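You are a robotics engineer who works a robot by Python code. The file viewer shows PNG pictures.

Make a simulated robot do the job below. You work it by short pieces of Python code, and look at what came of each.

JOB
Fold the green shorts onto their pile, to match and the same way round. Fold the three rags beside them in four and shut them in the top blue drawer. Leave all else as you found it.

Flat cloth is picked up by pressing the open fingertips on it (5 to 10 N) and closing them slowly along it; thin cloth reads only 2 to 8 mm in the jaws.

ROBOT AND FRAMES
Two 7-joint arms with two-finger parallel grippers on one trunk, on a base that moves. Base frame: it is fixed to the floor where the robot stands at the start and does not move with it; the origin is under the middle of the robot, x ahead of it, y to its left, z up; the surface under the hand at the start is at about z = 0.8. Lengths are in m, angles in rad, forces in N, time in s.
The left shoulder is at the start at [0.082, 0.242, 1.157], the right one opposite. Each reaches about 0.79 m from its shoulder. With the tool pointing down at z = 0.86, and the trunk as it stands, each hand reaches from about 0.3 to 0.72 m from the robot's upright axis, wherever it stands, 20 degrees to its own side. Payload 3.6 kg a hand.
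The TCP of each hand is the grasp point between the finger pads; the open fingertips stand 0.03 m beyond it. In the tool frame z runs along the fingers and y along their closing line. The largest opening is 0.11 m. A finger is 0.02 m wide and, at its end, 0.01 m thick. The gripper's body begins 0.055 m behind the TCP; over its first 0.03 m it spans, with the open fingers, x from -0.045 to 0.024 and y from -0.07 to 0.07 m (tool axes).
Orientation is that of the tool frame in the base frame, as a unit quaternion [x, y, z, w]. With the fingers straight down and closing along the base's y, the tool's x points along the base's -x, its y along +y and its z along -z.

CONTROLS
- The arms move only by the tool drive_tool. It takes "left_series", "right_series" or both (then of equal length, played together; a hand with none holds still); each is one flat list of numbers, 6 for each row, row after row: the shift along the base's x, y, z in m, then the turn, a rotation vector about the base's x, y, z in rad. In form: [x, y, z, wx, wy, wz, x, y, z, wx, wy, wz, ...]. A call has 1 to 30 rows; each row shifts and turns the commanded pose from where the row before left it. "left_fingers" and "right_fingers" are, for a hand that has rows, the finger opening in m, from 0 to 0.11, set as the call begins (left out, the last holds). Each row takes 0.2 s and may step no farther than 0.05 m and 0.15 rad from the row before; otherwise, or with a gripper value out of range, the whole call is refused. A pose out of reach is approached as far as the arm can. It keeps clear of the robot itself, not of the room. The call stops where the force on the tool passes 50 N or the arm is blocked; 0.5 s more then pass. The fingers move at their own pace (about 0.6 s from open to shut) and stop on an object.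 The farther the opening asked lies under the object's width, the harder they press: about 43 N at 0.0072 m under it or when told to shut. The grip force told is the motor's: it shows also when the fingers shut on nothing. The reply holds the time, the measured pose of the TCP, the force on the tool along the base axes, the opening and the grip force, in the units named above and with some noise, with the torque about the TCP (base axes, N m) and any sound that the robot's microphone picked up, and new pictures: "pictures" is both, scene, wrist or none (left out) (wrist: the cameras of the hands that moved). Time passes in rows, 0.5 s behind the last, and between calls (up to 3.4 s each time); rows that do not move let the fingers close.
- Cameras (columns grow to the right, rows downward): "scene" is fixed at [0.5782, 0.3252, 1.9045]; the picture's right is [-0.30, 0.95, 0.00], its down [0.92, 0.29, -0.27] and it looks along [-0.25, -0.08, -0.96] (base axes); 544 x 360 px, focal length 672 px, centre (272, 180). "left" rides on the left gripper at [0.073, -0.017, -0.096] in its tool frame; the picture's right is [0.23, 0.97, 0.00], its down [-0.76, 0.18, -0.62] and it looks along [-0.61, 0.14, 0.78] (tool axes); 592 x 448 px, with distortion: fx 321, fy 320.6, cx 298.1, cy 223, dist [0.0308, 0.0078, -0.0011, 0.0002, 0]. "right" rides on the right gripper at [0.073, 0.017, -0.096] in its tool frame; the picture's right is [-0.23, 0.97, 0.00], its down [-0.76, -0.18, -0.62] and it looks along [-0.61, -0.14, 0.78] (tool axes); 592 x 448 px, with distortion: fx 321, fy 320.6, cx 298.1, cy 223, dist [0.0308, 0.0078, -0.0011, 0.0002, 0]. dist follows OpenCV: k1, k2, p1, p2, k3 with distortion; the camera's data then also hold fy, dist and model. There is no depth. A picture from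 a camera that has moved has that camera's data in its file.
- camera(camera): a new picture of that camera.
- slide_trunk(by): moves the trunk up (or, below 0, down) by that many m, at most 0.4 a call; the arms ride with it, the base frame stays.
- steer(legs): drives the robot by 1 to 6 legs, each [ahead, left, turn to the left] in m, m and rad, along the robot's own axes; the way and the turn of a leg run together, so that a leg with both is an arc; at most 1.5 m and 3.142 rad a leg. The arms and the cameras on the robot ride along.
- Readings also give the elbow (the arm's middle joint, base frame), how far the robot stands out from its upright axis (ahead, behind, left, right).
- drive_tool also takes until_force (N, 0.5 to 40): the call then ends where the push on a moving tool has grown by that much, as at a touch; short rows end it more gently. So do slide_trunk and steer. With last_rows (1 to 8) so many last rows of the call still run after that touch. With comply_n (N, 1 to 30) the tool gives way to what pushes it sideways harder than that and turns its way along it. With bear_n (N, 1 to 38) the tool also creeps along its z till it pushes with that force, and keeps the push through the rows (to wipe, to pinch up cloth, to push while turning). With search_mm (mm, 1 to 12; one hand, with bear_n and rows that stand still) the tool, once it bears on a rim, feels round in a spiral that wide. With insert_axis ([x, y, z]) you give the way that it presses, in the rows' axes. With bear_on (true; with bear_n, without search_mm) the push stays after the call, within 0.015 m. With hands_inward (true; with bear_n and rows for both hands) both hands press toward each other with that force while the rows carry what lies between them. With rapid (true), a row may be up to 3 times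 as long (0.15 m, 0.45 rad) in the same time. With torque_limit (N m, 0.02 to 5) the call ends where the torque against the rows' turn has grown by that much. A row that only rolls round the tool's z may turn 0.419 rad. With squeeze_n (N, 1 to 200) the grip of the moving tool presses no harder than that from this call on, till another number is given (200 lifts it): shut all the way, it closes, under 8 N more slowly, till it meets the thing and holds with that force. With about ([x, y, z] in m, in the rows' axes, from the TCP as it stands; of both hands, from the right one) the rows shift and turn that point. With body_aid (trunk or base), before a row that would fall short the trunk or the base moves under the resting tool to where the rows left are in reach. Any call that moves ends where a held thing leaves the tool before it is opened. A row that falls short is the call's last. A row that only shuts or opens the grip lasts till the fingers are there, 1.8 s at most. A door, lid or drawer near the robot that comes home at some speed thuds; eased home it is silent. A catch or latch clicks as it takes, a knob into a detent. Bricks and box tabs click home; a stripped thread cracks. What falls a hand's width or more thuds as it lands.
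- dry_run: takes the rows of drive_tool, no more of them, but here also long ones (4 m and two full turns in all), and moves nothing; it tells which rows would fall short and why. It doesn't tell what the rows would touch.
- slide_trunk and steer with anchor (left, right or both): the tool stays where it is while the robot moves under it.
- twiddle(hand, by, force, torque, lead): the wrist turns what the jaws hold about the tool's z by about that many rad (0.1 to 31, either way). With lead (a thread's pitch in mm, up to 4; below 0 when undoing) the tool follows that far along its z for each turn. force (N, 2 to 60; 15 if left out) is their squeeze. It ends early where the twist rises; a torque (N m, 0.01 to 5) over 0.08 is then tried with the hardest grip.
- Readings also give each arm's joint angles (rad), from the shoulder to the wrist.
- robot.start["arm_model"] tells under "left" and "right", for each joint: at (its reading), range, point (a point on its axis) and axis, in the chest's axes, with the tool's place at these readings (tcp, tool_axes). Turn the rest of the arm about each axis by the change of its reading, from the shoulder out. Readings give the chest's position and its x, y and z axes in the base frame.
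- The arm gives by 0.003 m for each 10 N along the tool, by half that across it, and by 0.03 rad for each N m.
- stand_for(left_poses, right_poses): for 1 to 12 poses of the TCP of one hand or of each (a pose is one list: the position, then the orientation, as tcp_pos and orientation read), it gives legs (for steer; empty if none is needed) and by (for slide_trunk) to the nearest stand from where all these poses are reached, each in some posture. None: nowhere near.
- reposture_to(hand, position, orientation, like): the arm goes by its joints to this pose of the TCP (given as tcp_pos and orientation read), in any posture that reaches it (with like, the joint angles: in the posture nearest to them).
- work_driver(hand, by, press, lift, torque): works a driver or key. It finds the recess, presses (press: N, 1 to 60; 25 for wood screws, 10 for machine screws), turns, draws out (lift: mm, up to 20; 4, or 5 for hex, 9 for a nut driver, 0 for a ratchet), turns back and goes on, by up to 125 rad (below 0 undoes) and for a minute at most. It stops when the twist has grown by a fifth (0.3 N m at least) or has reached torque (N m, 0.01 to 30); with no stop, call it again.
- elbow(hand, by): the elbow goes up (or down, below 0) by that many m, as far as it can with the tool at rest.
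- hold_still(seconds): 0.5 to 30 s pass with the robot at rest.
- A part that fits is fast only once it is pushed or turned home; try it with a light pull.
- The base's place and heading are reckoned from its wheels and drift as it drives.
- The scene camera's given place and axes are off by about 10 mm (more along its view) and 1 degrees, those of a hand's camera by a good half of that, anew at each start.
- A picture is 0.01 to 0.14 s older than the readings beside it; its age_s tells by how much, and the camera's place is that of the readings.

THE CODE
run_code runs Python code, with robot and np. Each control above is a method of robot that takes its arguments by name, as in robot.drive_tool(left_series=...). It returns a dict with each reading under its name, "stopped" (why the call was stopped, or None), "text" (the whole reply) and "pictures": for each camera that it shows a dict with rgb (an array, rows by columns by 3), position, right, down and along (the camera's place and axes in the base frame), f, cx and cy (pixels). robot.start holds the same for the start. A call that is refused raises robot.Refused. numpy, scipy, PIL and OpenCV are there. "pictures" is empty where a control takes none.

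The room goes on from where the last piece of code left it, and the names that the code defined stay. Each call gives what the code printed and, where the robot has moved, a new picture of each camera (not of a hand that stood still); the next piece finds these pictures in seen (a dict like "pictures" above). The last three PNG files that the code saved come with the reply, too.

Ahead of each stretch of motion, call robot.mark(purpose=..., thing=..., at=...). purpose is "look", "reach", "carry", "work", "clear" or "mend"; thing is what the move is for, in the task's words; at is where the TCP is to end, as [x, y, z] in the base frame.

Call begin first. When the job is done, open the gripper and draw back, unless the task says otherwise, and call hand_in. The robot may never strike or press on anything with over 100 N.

Request:
begin()

```text
The code runs in /workdir/runs/start0.
t: 0.0
left_tcp_pos: [0.3745, 0.433, 0.9347]
left_orientation: [0.001, 1.0, 0.004, 0.0]
left_ft_force: [0.0, 0.0, 0.0]
left_moment: [0.0, 0.0, 0.0]
left_width: 0.11
left_gripper_force: 0.1
left_joint angles: [-0.091, 2.004, -0.131, 2.1, 2.082, -1.196, 0.836]
left_elbow: [0.143, 0.526, 1.2719]
right_tcp_pos: [0.4709, 0.0344, 0.9553]
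right_orientation: [-0.003, 1.0, 0.0, -0.004]
right_ft_force: [0.0, 0.0, 0.0]
right_moment: [0.0, 0.0, 0.0]
right_width: 0.11
right_gripper_force: 0.0
right_joint angles: [1.878, 0.087, -1.77, 1.508, -1.923, 1.672, -2.262]
right_elbow: [0.393, -0.2401, 1.1921]
trunk travel left (down, up): [-0.273, 0.49]
robot x, y, heading: [-0.0015, 0.0007, 0.005]
stands out: [0.53, 0.27, 0.6, 0.31]
chest position: [0.0629, 0.0004, 1.1597]
chest axes: [[0.9849, 0.0, -0.1733], [0.0, 1.0, -0.0002], [0.1733, 0.0002, 0.9849]]
at 0 s; pictures: scene, right, left
```

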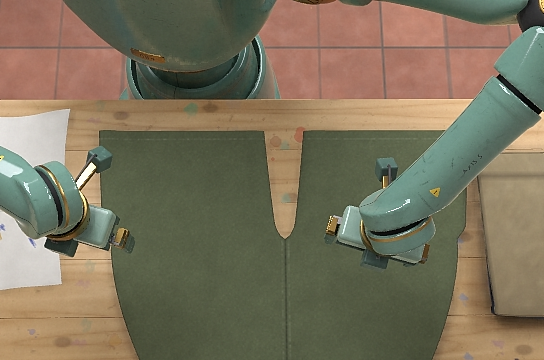

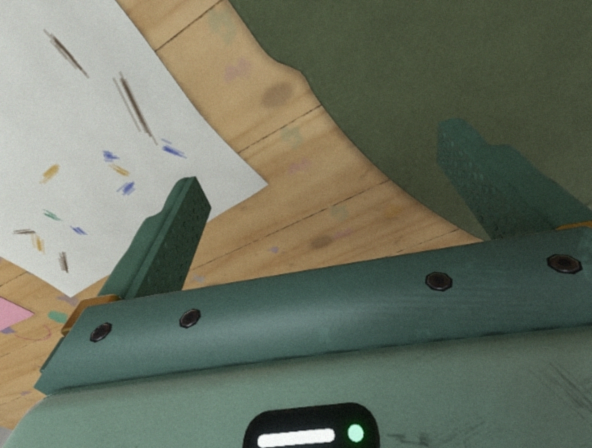

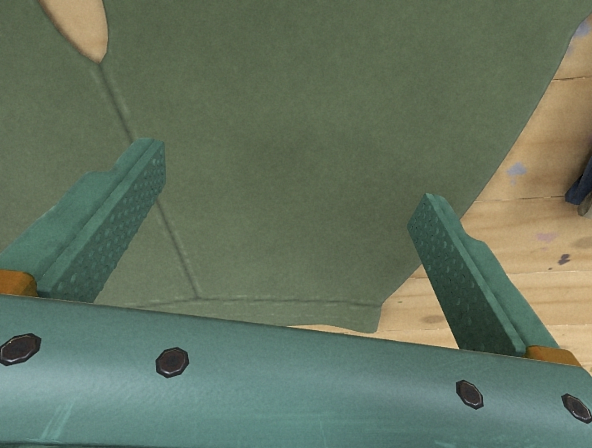

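```python
import numpy as np, cv2
from PIL import Image
S=robot.start
print(S.keys())
for k,v in S.items():
    if k not in('pictures','text'): print(k,v)
for c,p in S['pictures'].items():
    print(c,{k:v for k,v in p.items() if k!='rgb'})
def save(p,name,s=2):
    im=Image.fromarray(p['rgb'] if isinstance(p,dict) else p)
    im=im.resize((int(im.width*s),int(im.height*s)),Image.BICUBIC); im.save(name)
save(S['pictures']['scene'],'s0.png',2.5)
import os; print(os.getcwd(), os.listdir('.'))
```

```text
dict_keys(['stopped', 'text', 't', 'left_tcp_pos', 'left_orientation', 'left_ft_force', 'left_moment', 'left_width', 'left_gripper_force', 'left_joint angles', 'left_elbow', 'right_tcp_pos', 'right_orientation', 'right_ft_force', 'right_moment', 'right_width', 'right_gripper_force', 'right_joint angles', 'right_elbow', 'trunk travel left (down, up)', 'robot x, y, heading', 'stands out', 'chest position', 'chest axes', 'pictures', 'arm_model'])
stopped None
t 0.0
left_tcp_pos [0.3745, 0.433, 0.9347]
left_orientation [0.001, 1.0, 0.004, 0.0]
left_ft_force [0.0, 0.0, 0.0]
left_moment [0.0, 0.0, 0.0]
left_width 0.11
left_gripper_force 0.1
left_joint angles [-0.091, 2.004, -0.131, 2.1, 2.082, -1.196, 0.836]
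left_elbow [0.143, 0.526, 1.2719]
right_tcp_pos [0.4709, 0.0344, 0.9553]
right_orientation [-0.003, 1.0, 0.0, -0.004]
right_ft_force [0.0, 0.0, 0.0]
right_moment [0.0, 0.0, 0.0]
right_width 0.11
right_gripper_force 0.0
right_joint angles [1.878, 0.087, -1.77, 1.508, -1.923, 1.672, -2.262]
right_elbow [0.393, -0.2401, 1.1921]
trunk travel left (down, up) [-0.273, 0.49]
robot x, y, heading [-0.0015, 0.0007, 0.005]
stands out [0.53, 0.27, 0.6, 0.31]
chest position [0.0629, 0.0004, 1.1597]
chest axes [[0.9849, 0.0, -0.1733], [0.0, 1.0, -0.0002], [0.1733, 0.0002, 0.9849]]
arm_model {'left': {'at': [-0.09111, 2.00451, -0.1302, 2.10015, 2.08288, -1.19625, 0.83584], 'range': [[-1.15192, 2.96706], [-0.40143, 2.56563], [-2.56563, 2.56563], [0.03491, 2.51327], [-2.86234, 2.86234], [-2.86234, 2.86234], [-3.00197, 3.00197]], 'point': [[0.0193, 0.1734, 0.0002], [0.0193, 0.2415, 0.0002], [0.0229, 0.3264, 0.0394], [0.0597, 0.5261, 0.1248], [0.1509, 0.5119, 0.0964], [0.3123, 0.4314, 0.02], [0.3219, 0.4318, -0.0342]], 'axis': [[0.0, -1.0, -0.0002], [0.9959, 0.0001, -0.0904], [-0.0379, -0.9074, -0.4187], [-0.2106, 0.4168, -0.8843], [-0.824, 0.411, 0.39], [-0.7199, -0.5833, 0.3763], [-0.1741, -0.0074, 0.9847]], 'slides': [False, False, False, False, False, False, False], 'tcp': [0.3454, 0.4328, -0.1671], 'tool_axes': [[-0.9847, 0.0017, -0.1741], [0.0004, 1.0, 0.0076], [0.1741, 0.0074, -0.9847]]}, 'right': {'at': [1.87728, 0.08744, -1.76959, 1.50727, -1.923, 1.67237, -2.2623], 'range': [[-1.15192, 2.96706], [-0.40143, 2.56563], [-2.56563, 2.56563], [0.03491, 2.51327], [-2.86234, 2.86234], [-2.86234, 2.86234], [-3.00197, 3.00197]], 'point': [[0.0194, -0.1739, 0.0001], [0.0194, -0.242, 0.0001], [0.1082, -0.2501, 0.0283], [0.3198, -0.2407, 0.0893], [0.3657, -0.1558, 0.0852], [0.4051, 0.034, 0.0573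], [0.4142, 0.034, 0.003]], 'axis': [[0.0, -1.0, -0.0002], [0.3022, 0.0002, -0.9533], [0.9496, -0.0873, 0.301], [-0.2798, 0.1965, 0.9397], [0.2012, 0.9691, -0.1428], [-0.5787, 0.5472, -0.6047], [0.1661, 0.0, -0.9861]], 'slides': [False, False, False, False, False, False, False], 'tcp': [0.4366, 0.034, -0.1301], 'tool_axes': [[-0.9861, -0.0075, -0.1661], [-0.0074, 1.0, -0.0012], [0.1661, 0.0, -0.9861]]}}
scene {'position': array([0.5782, 0.3252, 1.9045]), 'right': array([-0.2965,  0.955 ,  0.    ]), 'down': array([ 0.9204,  0.2858, -0.2667]), 'along': array([-0.2547, -0.0791, -0.9638]), 'f': 671.8, 'cx': 272.0, 'cy': 180.0, 'age_s': 0.133}
right {'position': array([0.3988, 0.0522, 1.051 ]), 'right': array([ 0.2195,  0.9756, -0.0031]), 'down': array([ 0.7679, -0.1708,  0.6175]), 'along': array([ 0.6019, -0.1379, -0.7867]), 'f': 321.0, 'cx': 298.1, 'cy': 223.0, 'fy': 320.6, 'dist': array([ 0.0308,  0.0078, -0.0011,  0.0002,  0.    ]), 'model': 'radial', 'age_s': 0.127}
left {'position': array([0.3031, 0.4155, 1.0309]), 'right': array([-0.2256,  0.9742,  0.0057]), 'down': array([0.7616, 0.1727, 0.6245]), 'along': array([ 0.6075,  0.1453, -0.781 ]), 'f': 321.0, 'cx': 298.1, 'cy': 223.0, 'fy': 320.6, 'dist': array([ 0.0308,  0.0078, -0.0011,  0.0002,  0.    ]), 'model': 'radial', 'age_s': 0.136}
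/workdir/runs/start0 ['now.json', '.link', 's0.png', '.new', '.mark', '.shown', 'printed.txt', 'pics']
at 0 s; pictures: s0.png
```

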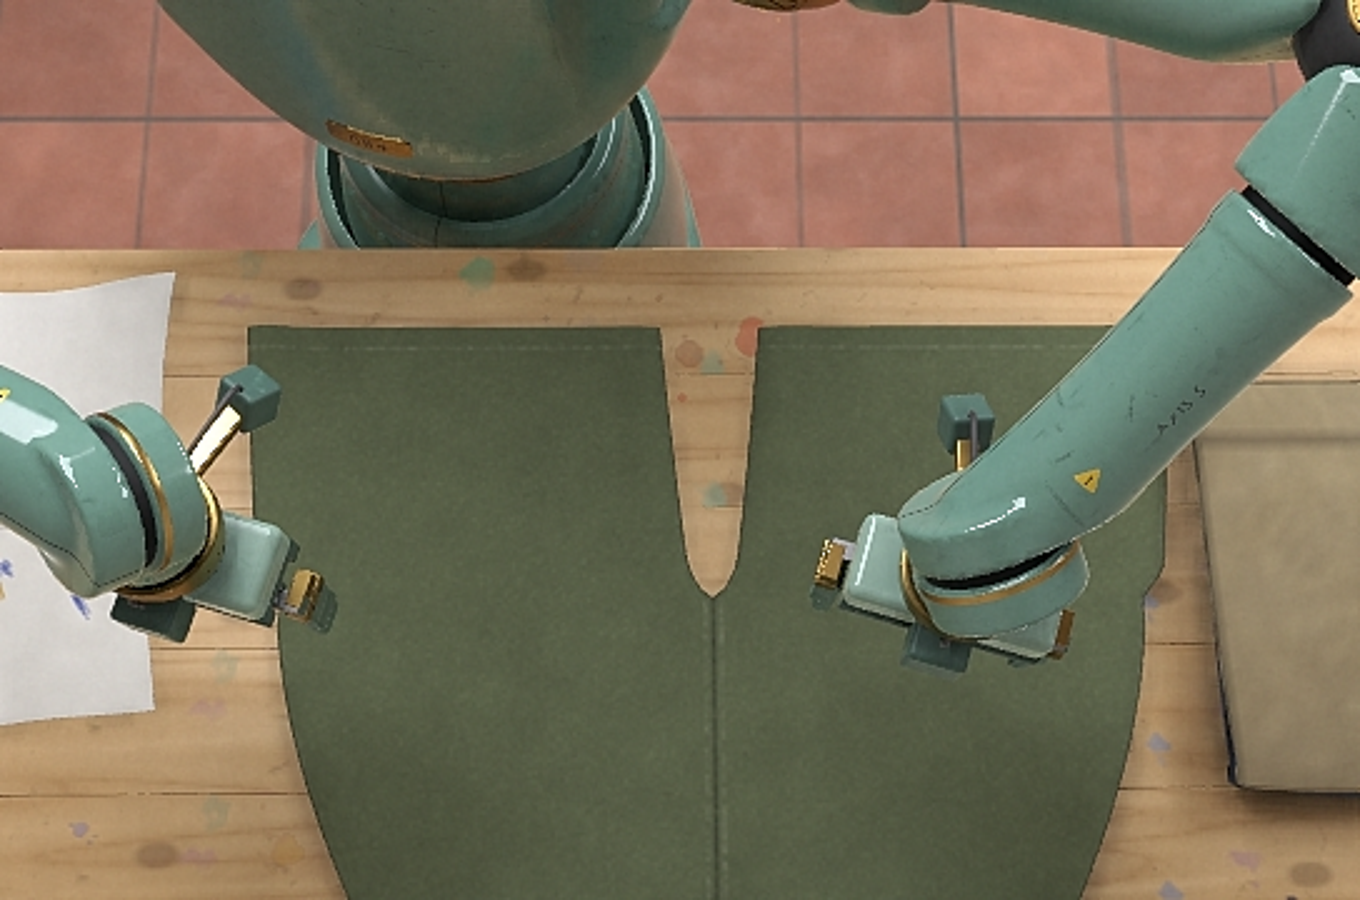

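```python
from scipy.spatial.transform import Rotation as R
TH=np.arctan2(0.2965,0.955)
EA=np.array([np.cos(TH),np.sin(TH),0]); EB=np.array([-np.sin(TH),np.cos(TH),0]); EZ=np.array([0,0,1.])
def W(a,b,z): return a*EA+b*EB+z*EZ
def T(p): p=np.asarray(p); return np.array([p@EA,p@EB,p[...,2]]).T
def proj(p,P):
    P=np.asarray(P,float); d=P-p['position']
    x=d@p['right']; y=d@p['down']; z=d@p['along']
    zz=np.where(z>1e-3,z,np.nan); x=x/zz;y=y/zz
    if 'dist' in p:
        k1,k2,p1,p2,k3=p['dist']; r2=x*x+y*y; rad=1+k1*r2+k2*r2**2+k3*r2**3
        x,y=x*rad+2*p1*x*y+p2*(r2+2*x*x), y*rad+p1*(r2+2*y*y)+2*p2*x*y
    return np.stack([p['f']*x+p['cx'],p.get('fy',p['f'])*y+p['cy']],-1)
def ray(p,u,v):
    if 'dist' in p:
        K=np.array([[p['f'],0,p['cx']],[0,p['fy'],p['cy']],[0,0,1]])
        x,y=cv2.undistortPoints(np.array([[[u,v]]],float),K,np.array(p['dist']))[0,0]
    else: x=(u-p['cx'])/p['f']; y=(v-p['cy'])/p['f']
    d=x*p['right']+y*p['down']+p['along']; return d/np.linalg.norm(d)
def hit(p,u,v,z=0.8):
    d=ray(p,u,v); return p['position']+d*(z-p['position'][2])/d[2]
def hitT(p,u,v,z=0.8): return np.round(T(hit(p,u,v,z)),4)
def tri(obs):
    A=np.zeros((3,3));b=np.zeros(3)
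    for p,u,v in obs:
        d=ray(p,u,v);M=np.eye(3)-np.outer(d,d);A+=M;b+=M@p['position']
    X=np.linalg.solve(A,b)
    return X,[float(np.linalg.norm(proj(p,X)-[u,v])) for p,u,v in obs]
# top view as the robot sees it: up = away (a), left = +b
def ortho(p,a0,a1,b0,b1,z=0.8,res=0.001,grid=0.05,name=None,gain=1.0):
    A=np.arange(a1,a0,-res); B=np.arange(b1,b0,-res)
    BB,AA=np.meshgrid(B,A)
    P=AA[...,None]*EA+BB[...,None]*EB+z*EZ
    uv=np.nan_to_num(proj(p,P),nan=-10).astype(np.float32)
    im=cv2.remap(p['rgb'],uv[...,0],uv[...,1],cv2.INTER_CUBIC)
    im=np.clip(im*gain,0,255).astype(np.uint8).copy()
    if grid:
        ov=im.copy()
        for a in np.arange(np.ceil(a0/grid)*grid,a1,grid):
            y=int(round((a1-a)/res)); cv2.line(ov,(0,y),(im.shape[1],y),(255,255,255),1)
        for b in np.arange(np.ceil(b0/grid)*grid,b1,grid):
            x=int(round((b1-b)/res)); cv2.line(ov,(x,0),(x,im.shape[0]),(255,255,255),1)
        im=cv2.addWeighted(ov,0.22,im,0.78,0)
        for a in np.arange(np.ceil(a0/grid)*grid,a1,grid):
            y=int(round((a1-a)/res)); cv2.putText(im,'%.2f'%a,(2,y-2),0,0.38,(255,255,0),1)
        for b in np.arange(np.ceil(b0/grid)*grid,b1,grid):
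            x=int(round((b1-b)/res)); cv2.putText(im,'%.2f'%b,(x+2,12),0,0.38,(0,255,255),1)
    if name: Image.fromarray(im).save(name)
    return im
P0=S['pictures']
ortho(P0['scene'],0.2,0.9,-0.35,0.65,name='o1.png')
ortho(P0['left'],0.2,1.1,-0.2,0.9,name='o2.png')
ortho(P0['right'],0.2,1.1,-0.8,0.3,name='o3.png')
print(T(S['left_tcp_pos']),T(S['right_tcp_pos']))
```

```text
[0.48604725 0.30248524 0.9347    ] [ 0.45992353 -0.1067732   0.9553    ]
at 0 s; pictures: o1.png, o2.png, o3.png
```

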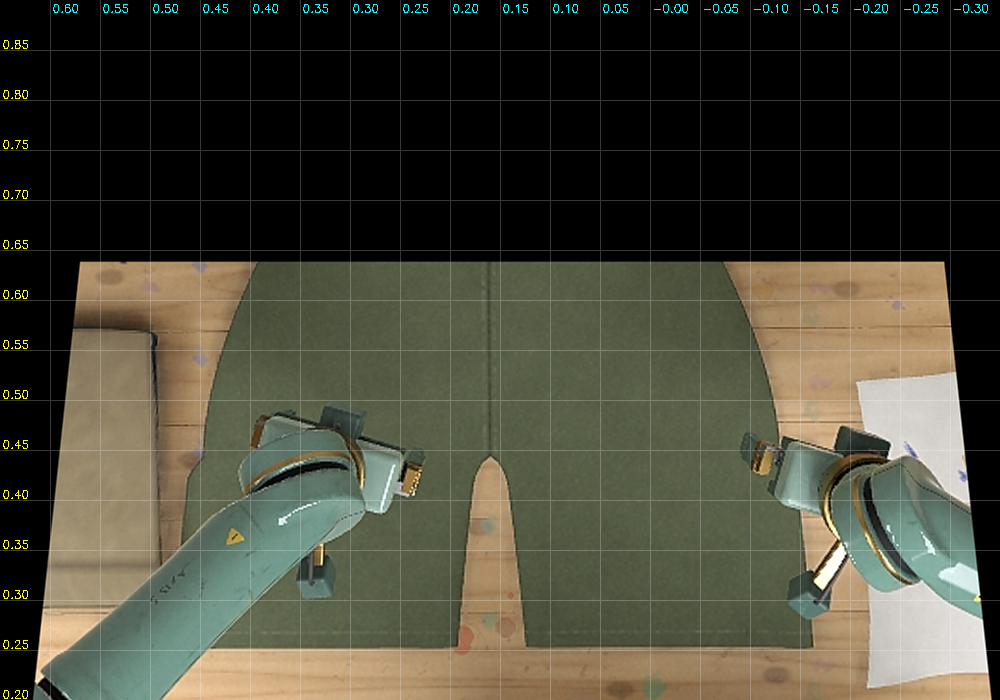

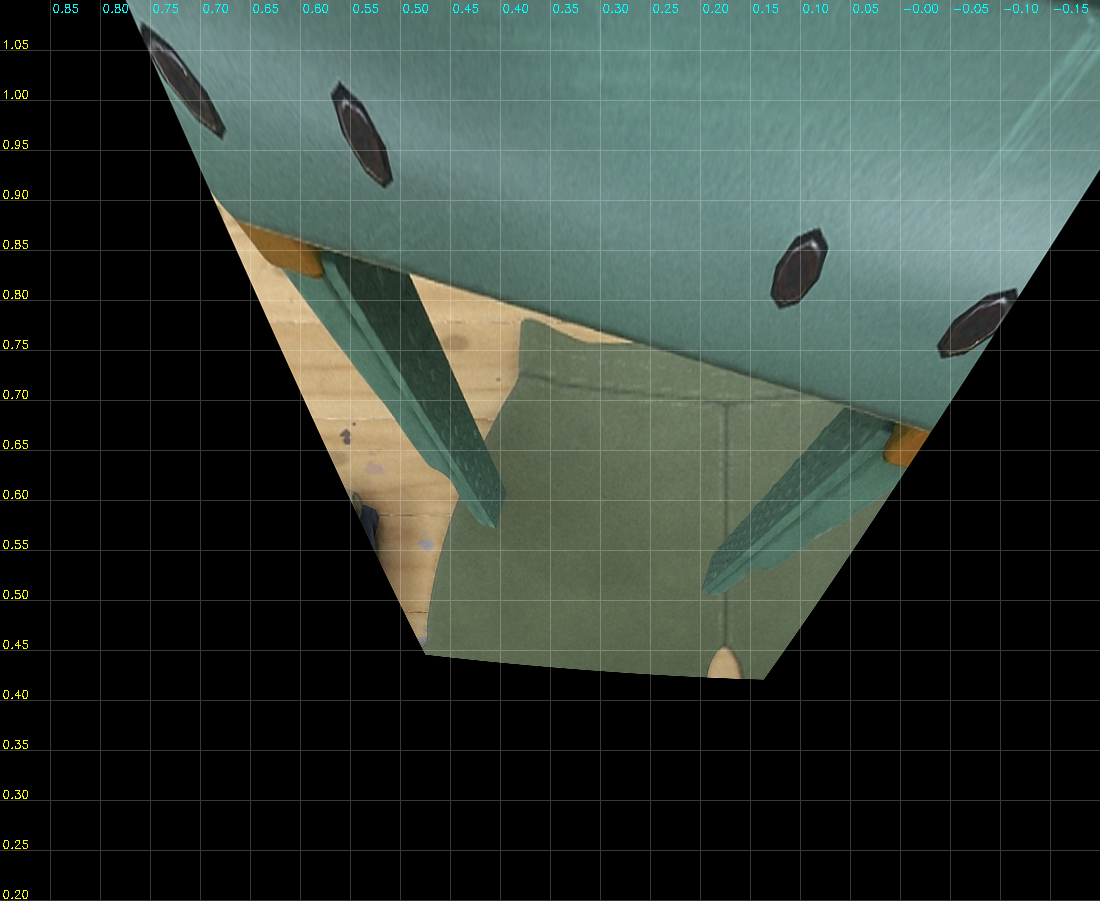

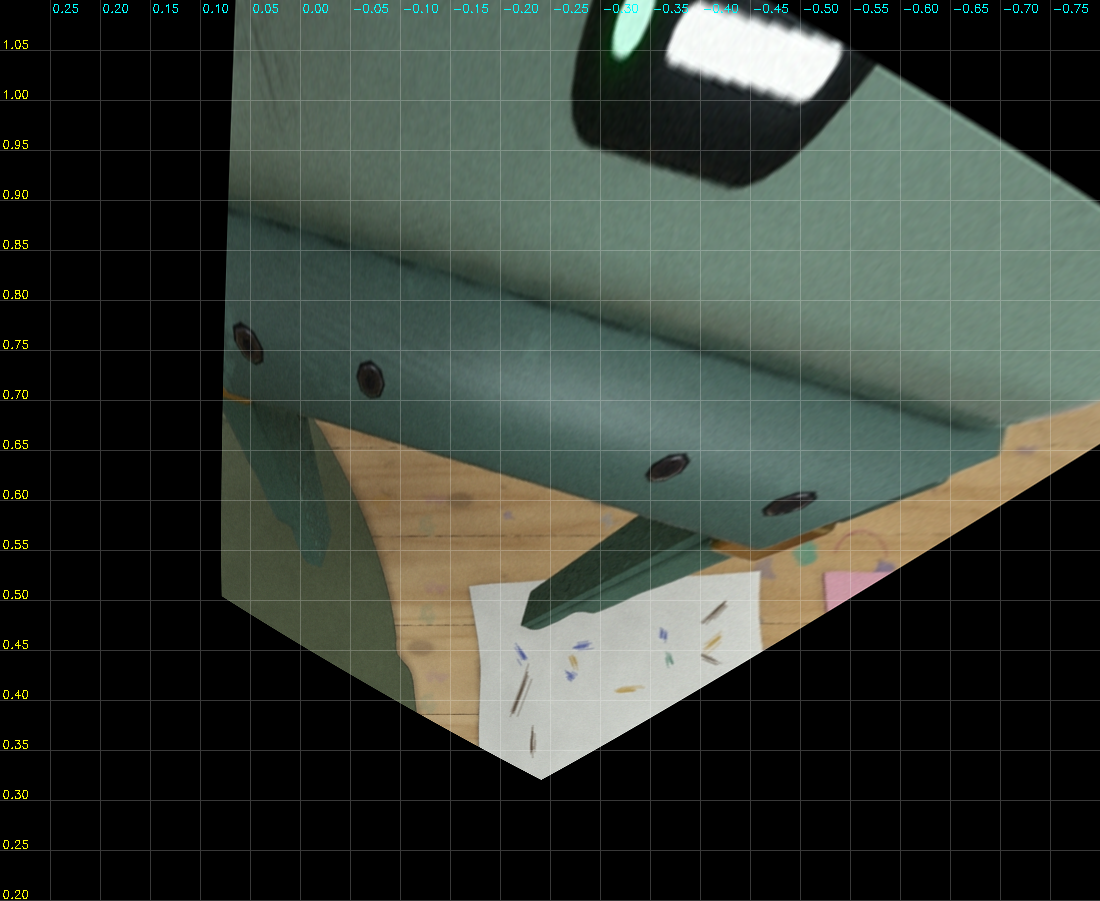

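```python
from scipy.spatial.transform import Slerp
Q0=R.from_quat([0,1,0,0])
def ORI(yaw=0,pitch=0,roll=0):
    # yaw (deg) about z from the table's a axis; pitch>0: fingers lean forward (away from camera side); roll>0: fingers lean to the hand's left
    return R.from_euler('z',TH+np.radians(yaw))*R.from_euler('y',-np.radians(pitch))*R.from_euler('x',np.radians(roll))*Q0
last=dict(S)
CMD={h:(np.array(S[h+'_tcp_pos']),R.from_quat(S[h+'_orientation'])) for h in('left','right')}
def meas(h,r=None):
    r=r or last; return np.array(r[h+'_tcp_pos']),R.from_quat(r[h+'_orientation'])
def upd(r):
    for k,v in r.items():
        if k!='pictures': last[k]=v
    return r
def rep(r=None,hands=('left','right')):
    r=r or last
    print('t',r.get('t'),'stopped',r.get('stopped'),'base',r.get('robot x, y, heading'),'trunk',r.get('trunk travel left (down, up)'))
    for h in hands:
        if h+'_tcp_pos' not in r: continue
        p,q=meas(h,r); e=(R.from_euler('z',-TH)*q*Q0.inv()).as_euler('ZYX',degrees=True)*[1,-1,1]
        print(' ',h,'T',np.round(T(p),4),'ypr',np.round(e,1),'F',np.round(T(np.array(r[h+'_ft_force'])),1),'w',r[h+'_width'],'g',r[h+'_gripper_force'],'J',np.round(r[h+'_joint angles'],2),'elb',np.round(T(r[h+'_elbow']),2))
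def rows_from(p0,q0,poses):
    out=[]
    for p,q in poses:
        out+=list(p-p0)+list((q*q0.inv()).as_rotvec()); p0,q0=p,q
    return [float(x) for x in out]
def path(p0,q0,wps,n=None,vmax=0.04,wmax=0.13,smooth=True,ease=True):
    # wps: list of (pos,ori); returns poses, evenly timed with eased ends and rounded corners
    Ps=[p0]+[np.asarray(w[0],float) for w in wps]; Qs=[q0]+[w[1] for w in wps]
    seg=[max(np.linalg.norm(Ps[i+1]-Ps[i])/vmax,(Qs[i+1]*Qs[i].inv()).magnitude()/wmax,1e-4) for i in range(len(wps))]
    s=np.r_[0,np.cumsum(seg)]; tot=s[-1]
    if n is None: n=max(1,int(np.ceil(tot+(1.5 if ease and tot>1.5 else 0))))
    w=np.ones(n)
    if ease and n>=4: w[0]=w[-1]=0.45; w[1]=w[-2]=0.85
    t=np.cumsum(w)/w.sum()*tot; t[-1]=tot
    sl=Slerp(s,R.concatenate(Qs)); Pa=np.array(Ps)
    f=lambda x: np.array([np.interp(x,s,Pa[:,k]) for k in range(3)])
    out=[]
    for x in t:
        h=min(0.7,x,tot-x) if smooth else 0
        p=(f(x-h)+f(x)*2+f(x+h))/4
        out.append((p,sl(min(x,tot))))
    return out
def plan(left=None,right=None,n=None,**kw):
    wp={h:w for h,w in(('left',left),('right',right)) if w is not None}
    if n is None: n=max(len(path(*CMD[h],w,**kw)) for h,w in wp.items())
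    return {h:path(*CMD[h],w,n=n,**kw) for h,w in wp.items()}
def dry(pl):
    r=robot.dry_run(**{h+'_series':rows_from(*CMD[h],ps) for h,ps in pl.items()}); print(r['text']); return r
def run(pl,lf=None,rf=None,show=True,**kw):
    n=len(next(iter(pl.values()))); i=0
    while i<n:
        j=min(n,i+30)
        a={h+'_series':rows_from(*CMD[h],ps[i:j]) for h,ps in pl.items()}
        if lf is not None and 'left' in pl: a['left_fingers']=lf
        if rf is not None and 'right' in pl: a['right_fingers']=rf
        r=upd(robot.drive_tool(**a,**kw))
        for h,ps in pl.items():
            CMD[h]=ps[j-1]
            m=meas(h)
            if r['stopped'] or 'bear_n' in kw or 'comply_n' in kw or np.linalg.norm(m[0]-CMD[h][0])>0.006: CMD[h]=m
        i=j
        if r['stopped']: break
    if show: rep(r,tuple(pl))
    return r
def sync():
    for h in('left','right'): CMD[h]=meas(h)
pl=plan(left=[(W(0.42,0.38,1.17),ORI(75,0))],right=[(W(0.42,-0.2,1.22),ORI(-85,15))])
print(len(pl['left'])); dry(pl)
```

```text
14
every row is in reach
at 0 s; pictures: scene
```

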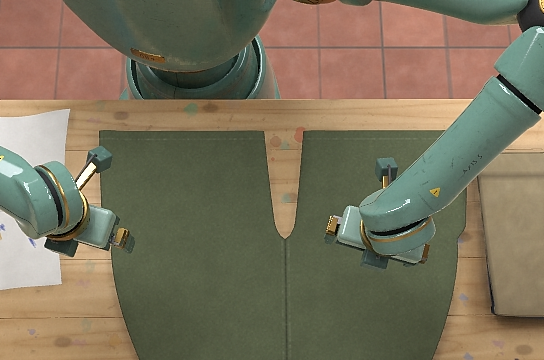

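```python
robot.mark(purpose="look",thing="the pile of shorts, the rags and the blue drawers",at=[float(x) for x in W(0.42,0.38,1.17)])
r=run(pl,pictures='both')
P1=r['pictures']
save(P1['left'],'l1.png',2); save(P1['right'],'r1.png',2)
```

```text
t 3.3 stopped None base [-0.0015, 0.0007, 0.005] trunk [-0.273, 0.49]
  left T [0.4202 0.3804 1.1711] ypr [75.  -0.1 -0.2] F [ 0.1 -0.3 -0.1] w 0.11 g 0.1 J [ 0.7   2.35 -0.41  1.97  2.86 -1.86  2.22] elb [0.14 0.45 1.35]
  right T [ 0.4204 -0.2001  1.2201] ypr [-85.   14.8  -0. ] F [ 0.1 -0.  -0.3] w 0.11 g 0.1 J [ 2.5   0.21 -1.78  1.44 -1.87  2.3  -1.65] elb [ 0.22 -0.36  1.36]
at 3 s; pictures: scene, right, left, l1.png, r1.png
```

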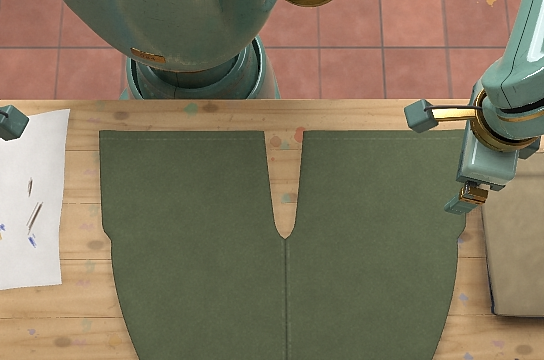

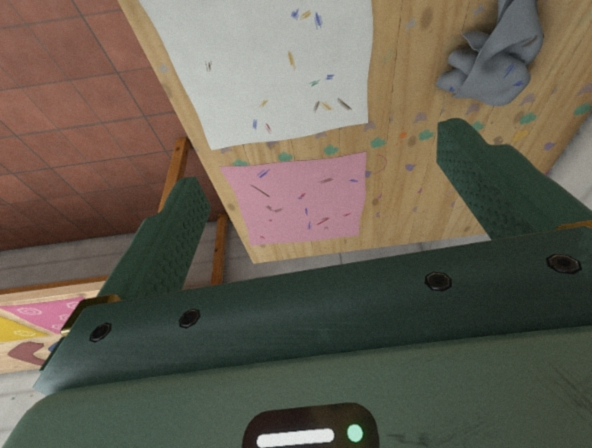

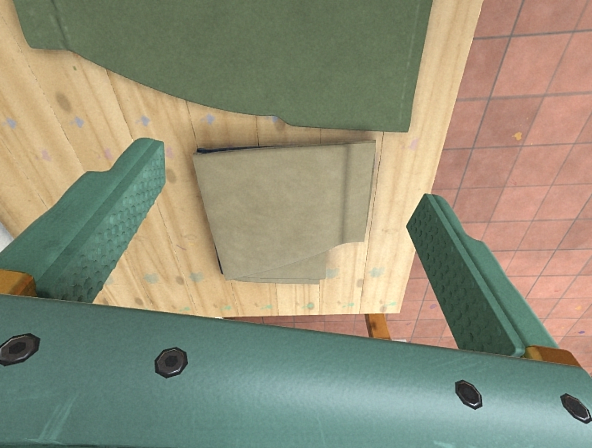

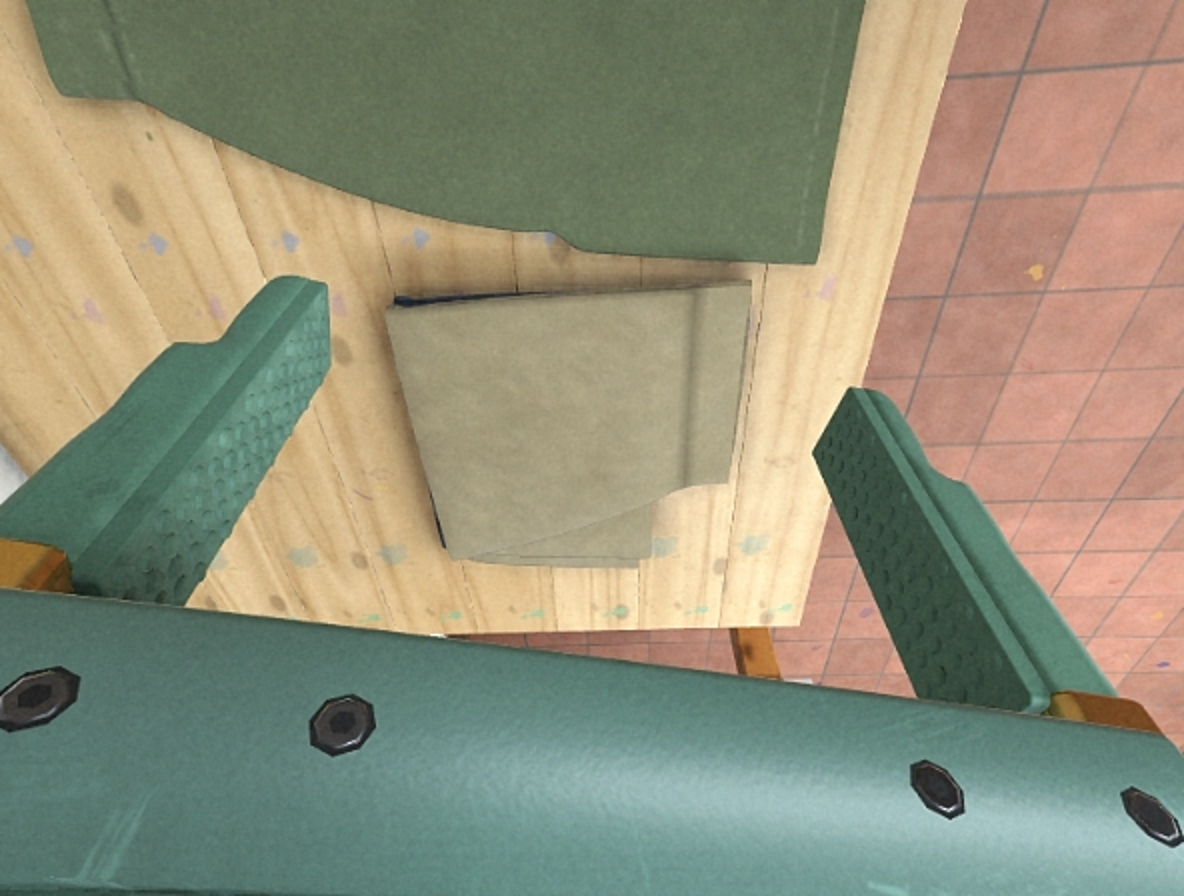

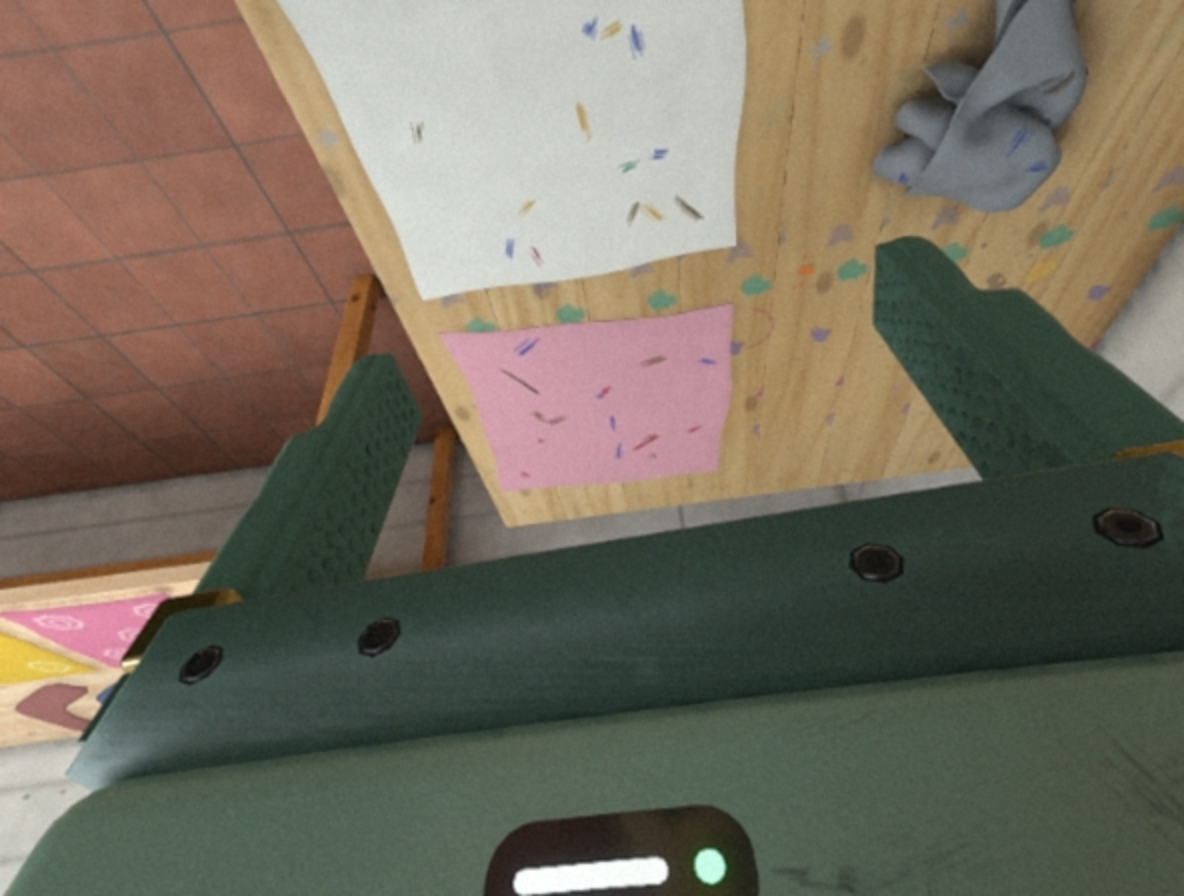

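```python
ortho(P1['left'],0.15,1.0,0.15,1.0,z=0.8,name='o1.png')
ortho(P1['right'],0.1,1.1,-1.1,-0.1,name='o2.png')
im=P1['left']['rgb'][125:300,175:395]; save(im,'o3.png',6)
```

```text
at 3 s; pictures: o1.png, o2.png, o3.png
```

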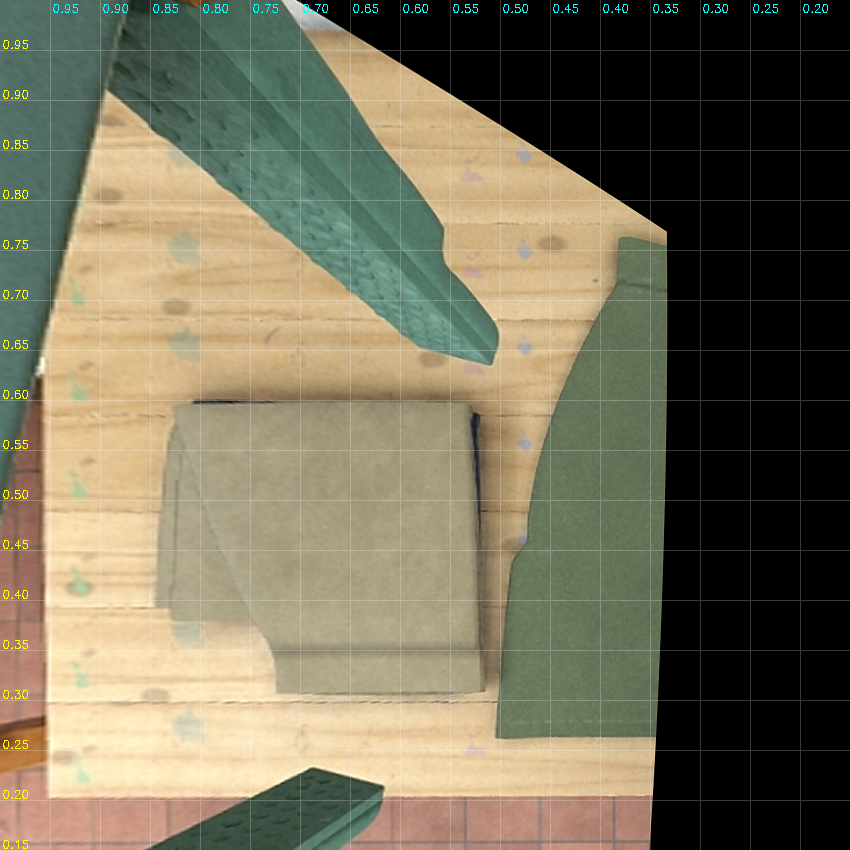

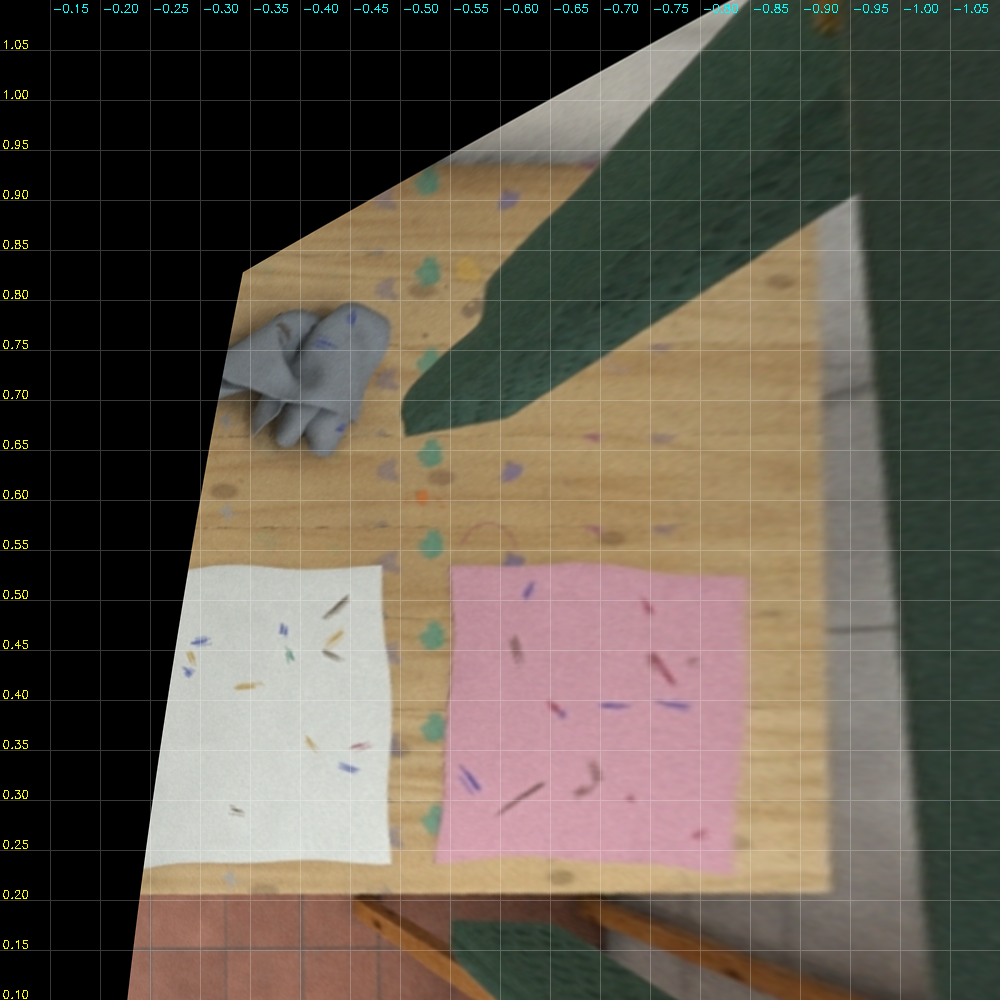

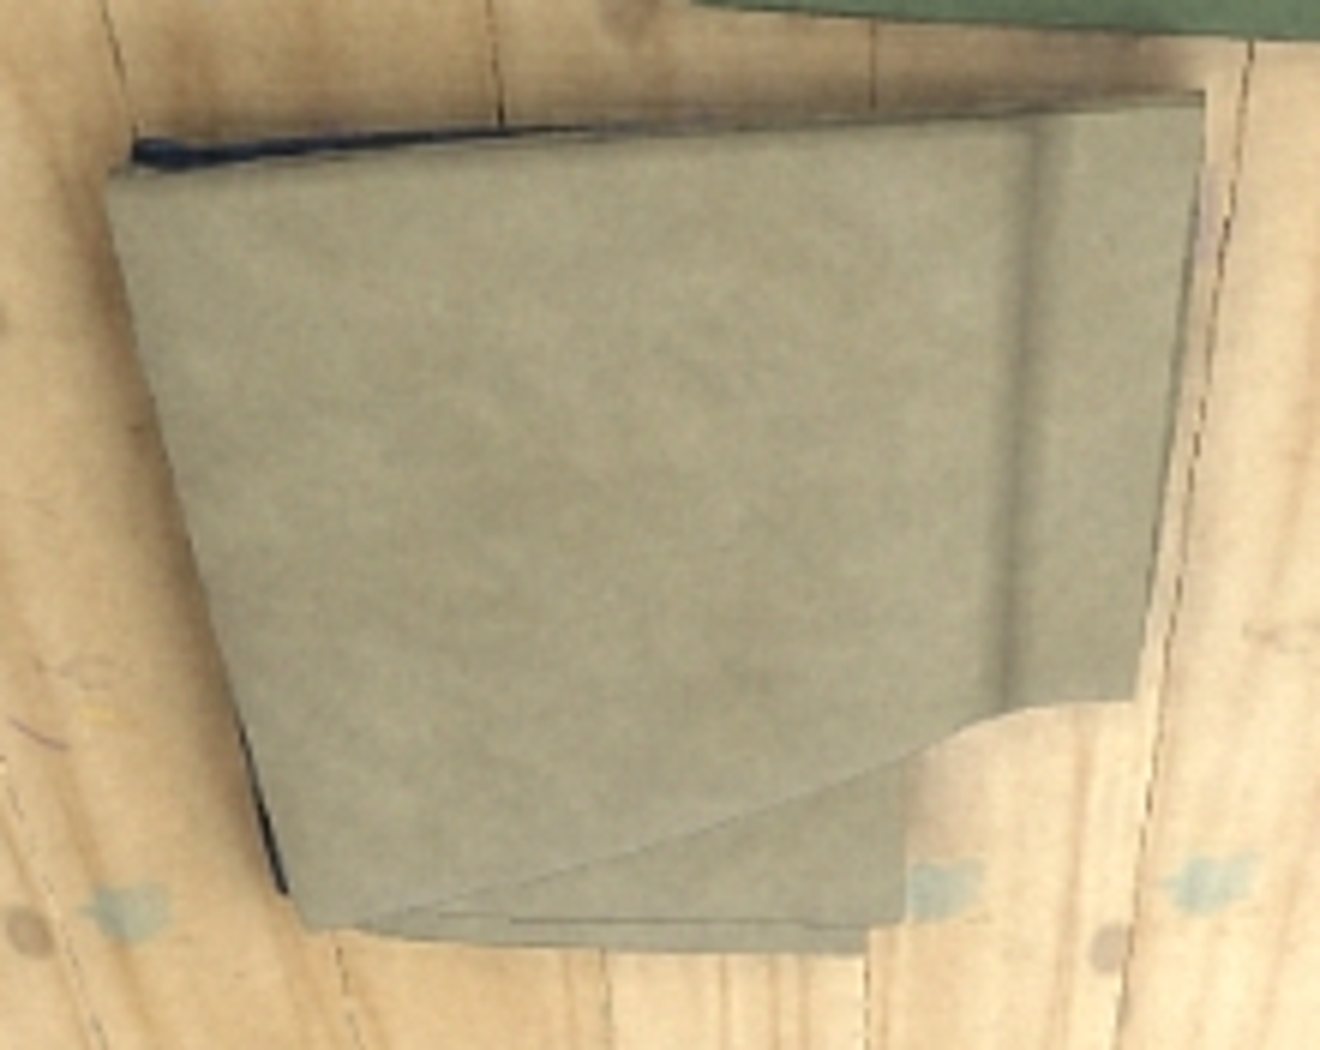

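```python
pl=plan(left=[(W(0.36,0.55,1.22),ORI(100,45))],right=[(W(0.30,-0.42,1.25),ORI(-130,48))])
print(len(pl['left'])); r=dry(pl)
```

```text
9
every row is in reach
at 3 s; pictures: scene
```

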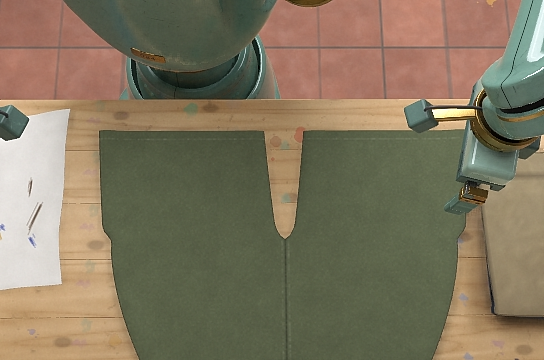

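```python
robot.mark(purpose="look",thing="the blue drawers",at=[float(x) for x in W(0.36,0.55,1.22)])
r=run(pl,pictures='both')
P2=r['pictures']
save(P2['left']['rgb'][::-1,::-1].copy(),'l1.png',2); save(P2['right']['rgb'][::-1,::-1].copy(),'r1.png',2)
```

```text
t 5.8 stopped None base [-0.0015, 0.0007, 0.005] trunk [-0.273, 0.49]
  left T [0.3599 0.5502 1.2209] ypr [99.8 45.3 -0. ] F [ 0.1 -0.7  0.2] w 0.11 g 0.1 J [ 0.82  2.47 -0.61  2.01  2.3  -2.17  2.62] elb [0.09 0.44 1.36]
  right T [ 0.3001 -0.4201  1.2502] ypr [-1.299e+02  4.770e+01 -1.000e-01] F [-0.3  0.1  0.3] w 0.11 g 0.0 J [ 2.91  0.34 -2.56  1.67 -2.17  2.75 -1.82] elb [ 0.11 -0.38  1.42]
at 6 s; pictures: scene, right, left, l1.png, r1.png
```

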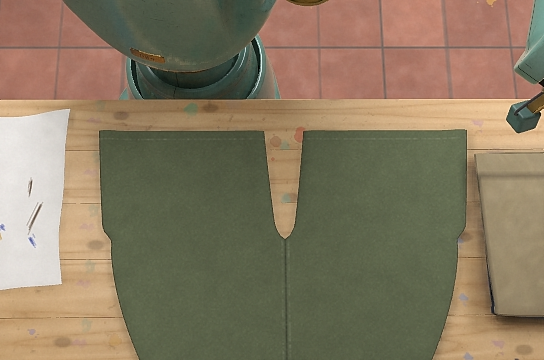

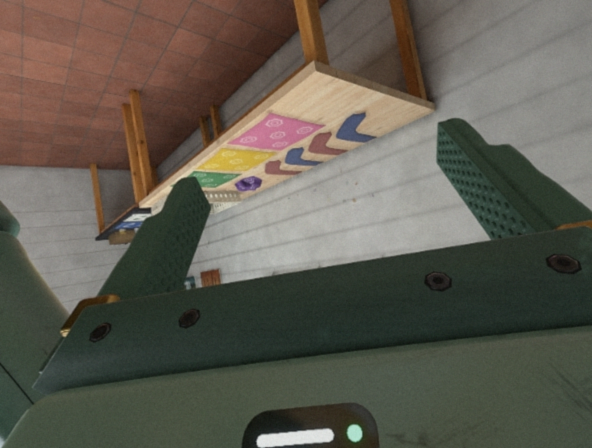

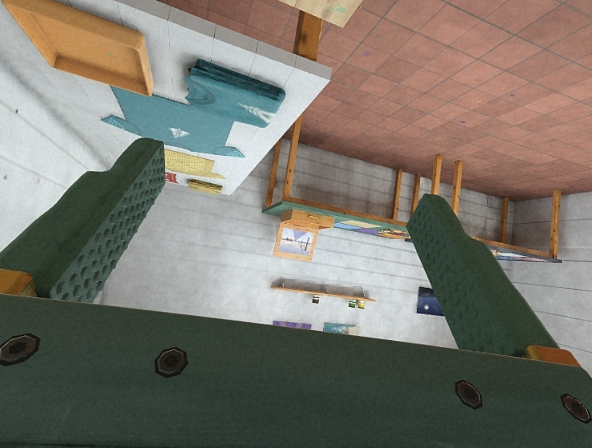

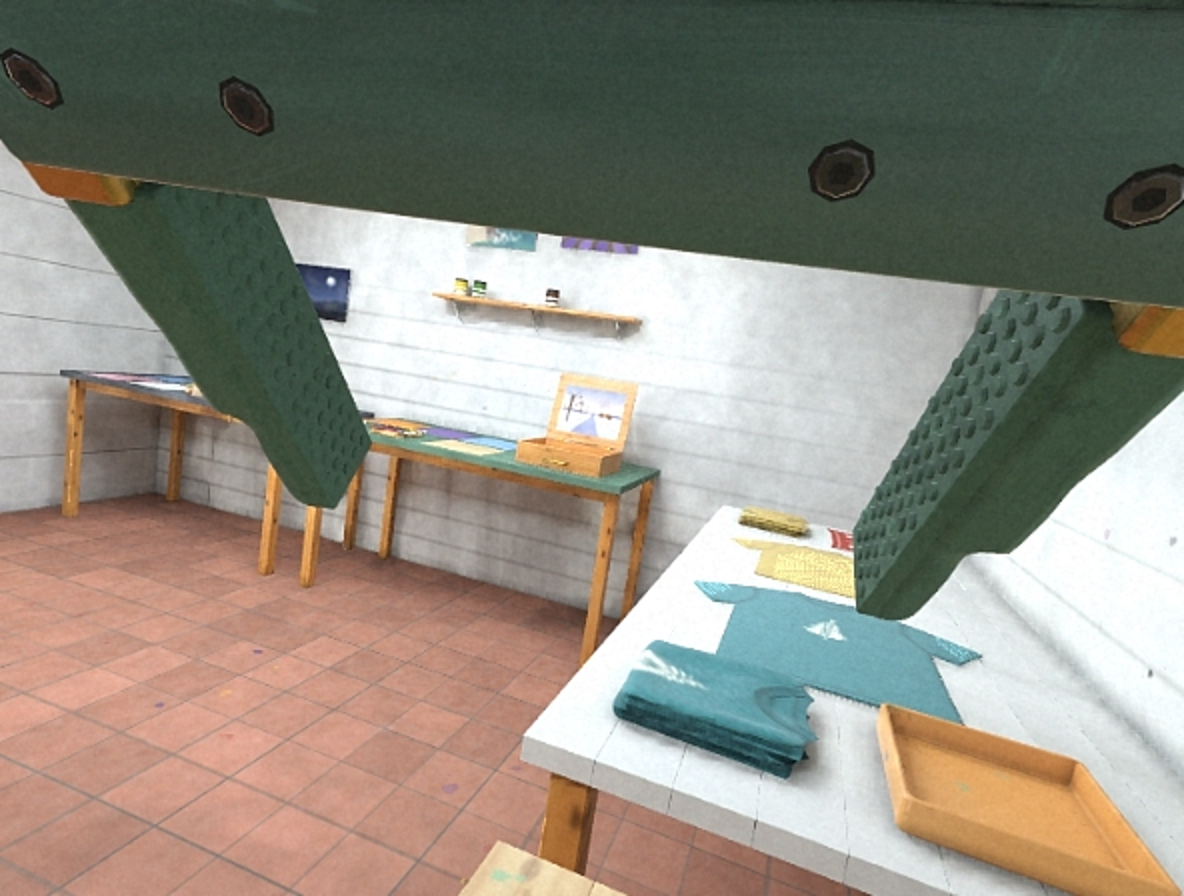

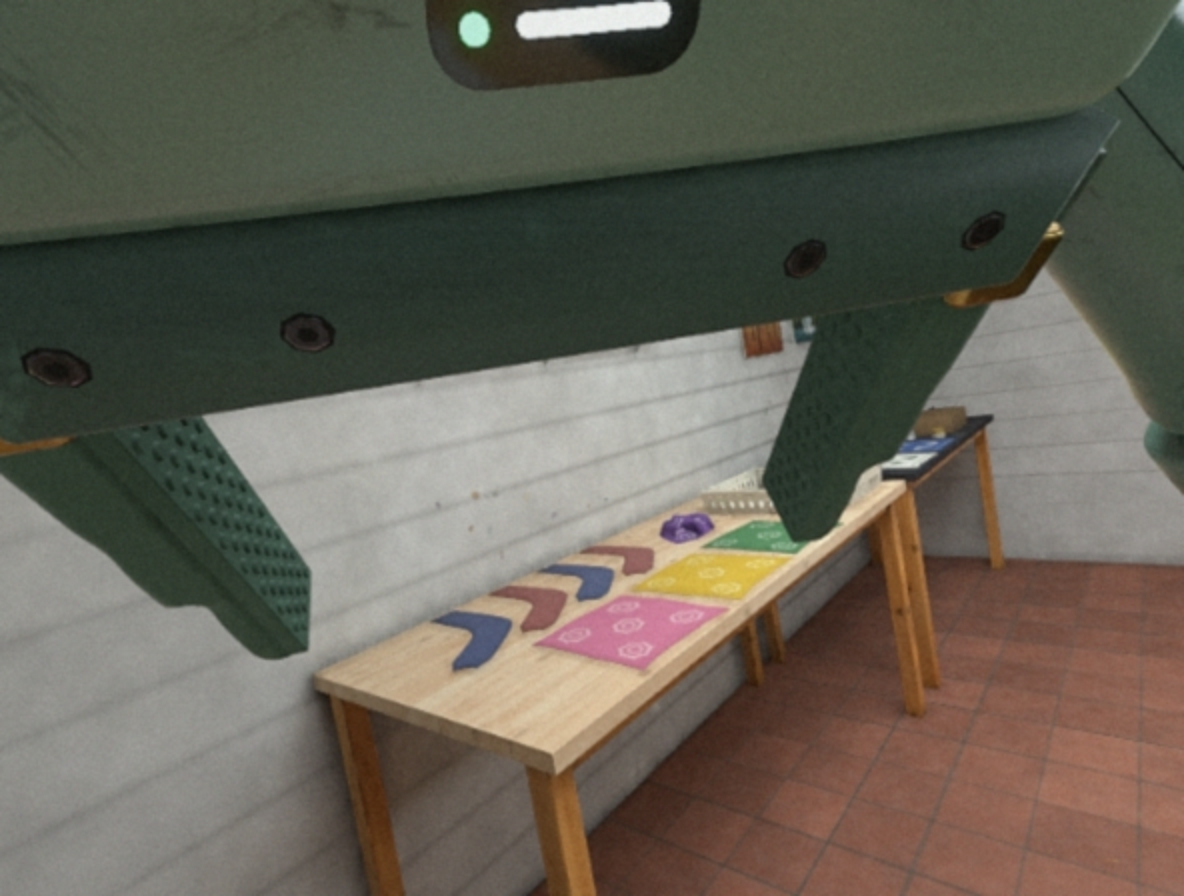

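```python
def mask_hand(p,h):
    m=np.ones(p['rgb'].shape[:2],np.uint8)
    if h=='left':
        cv2.fillPoly(m,[np.array([[0,262],[0,447],[591,447],[591,360],[560,345],[435,190],[405,222],[455,345],[100,300],[168,185],[165,137],[130,137],[80,172]])],0)
    else:
        cv2.fillPoly(m,[np.array([[0,447],[591,447],[591,215],[510,143],[455,116],[434,120],[436,165],[488,240],[188,287],[212,205],[197,175],[178,176],[100,296],[62,305],[30,390]])],0)
    q=dict(p); q['rgb']=p['rgb']*m[...,None]; return q
def comp(ps,a0,a1,b0,b1,z,res,grid,name):
    out=None
    for p in ps:
        im=ortho(p,a0,a1,b0,b1,z=z,res=res,grid=0)
        if out is None: out=im
        else:
            k=out.sum(-1)<25; out[k]=im[k]
    for a in np.arange(np.ceil(a0/grid)*grid,a1,grid):
        y=int(round((a1-a)/res)); cv2.line(out,(0,y),(out.shape[1],y),(120,120,120),1); cv2.putText(out,'%.2f'%a,(2,y-2),0,0.38,(255,255,0),1)
    for b in np.arange(np.ceil(b0/grid)*grid,b1,grid):
        x=int(round((b1-b)/res)); cv2.line(out,(x,0),(x,out.shape[0]),(120,120,120),1); cv2.putText(out,'%.2f'%b,(x+2,12),0,0.38,(0,255,255),1)
    Image.fromarray(out).save(name)
ps=[mask_hand(P2['left'],'left'),mask_hand(P2['right'],'right'),mask_hand(P1['left'],'left'),mask_hand(P1['right'],'right'),P2.get('scene',P0['scene'])]
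comp(ps,-5,1.5,-2.5,4.5,0,0.006,0.5,'o1.png')
comp(ps,-5,1.5,-2.5,4.5,0.8,0.006,0.5,'o2.png')
save(P2['right']['rgb'][150:260,70:290][::-1,::-1].copy(),'o3.png',6)
```

```text
at 6 s; pictures: o1.png, o2.png, o3.png
```

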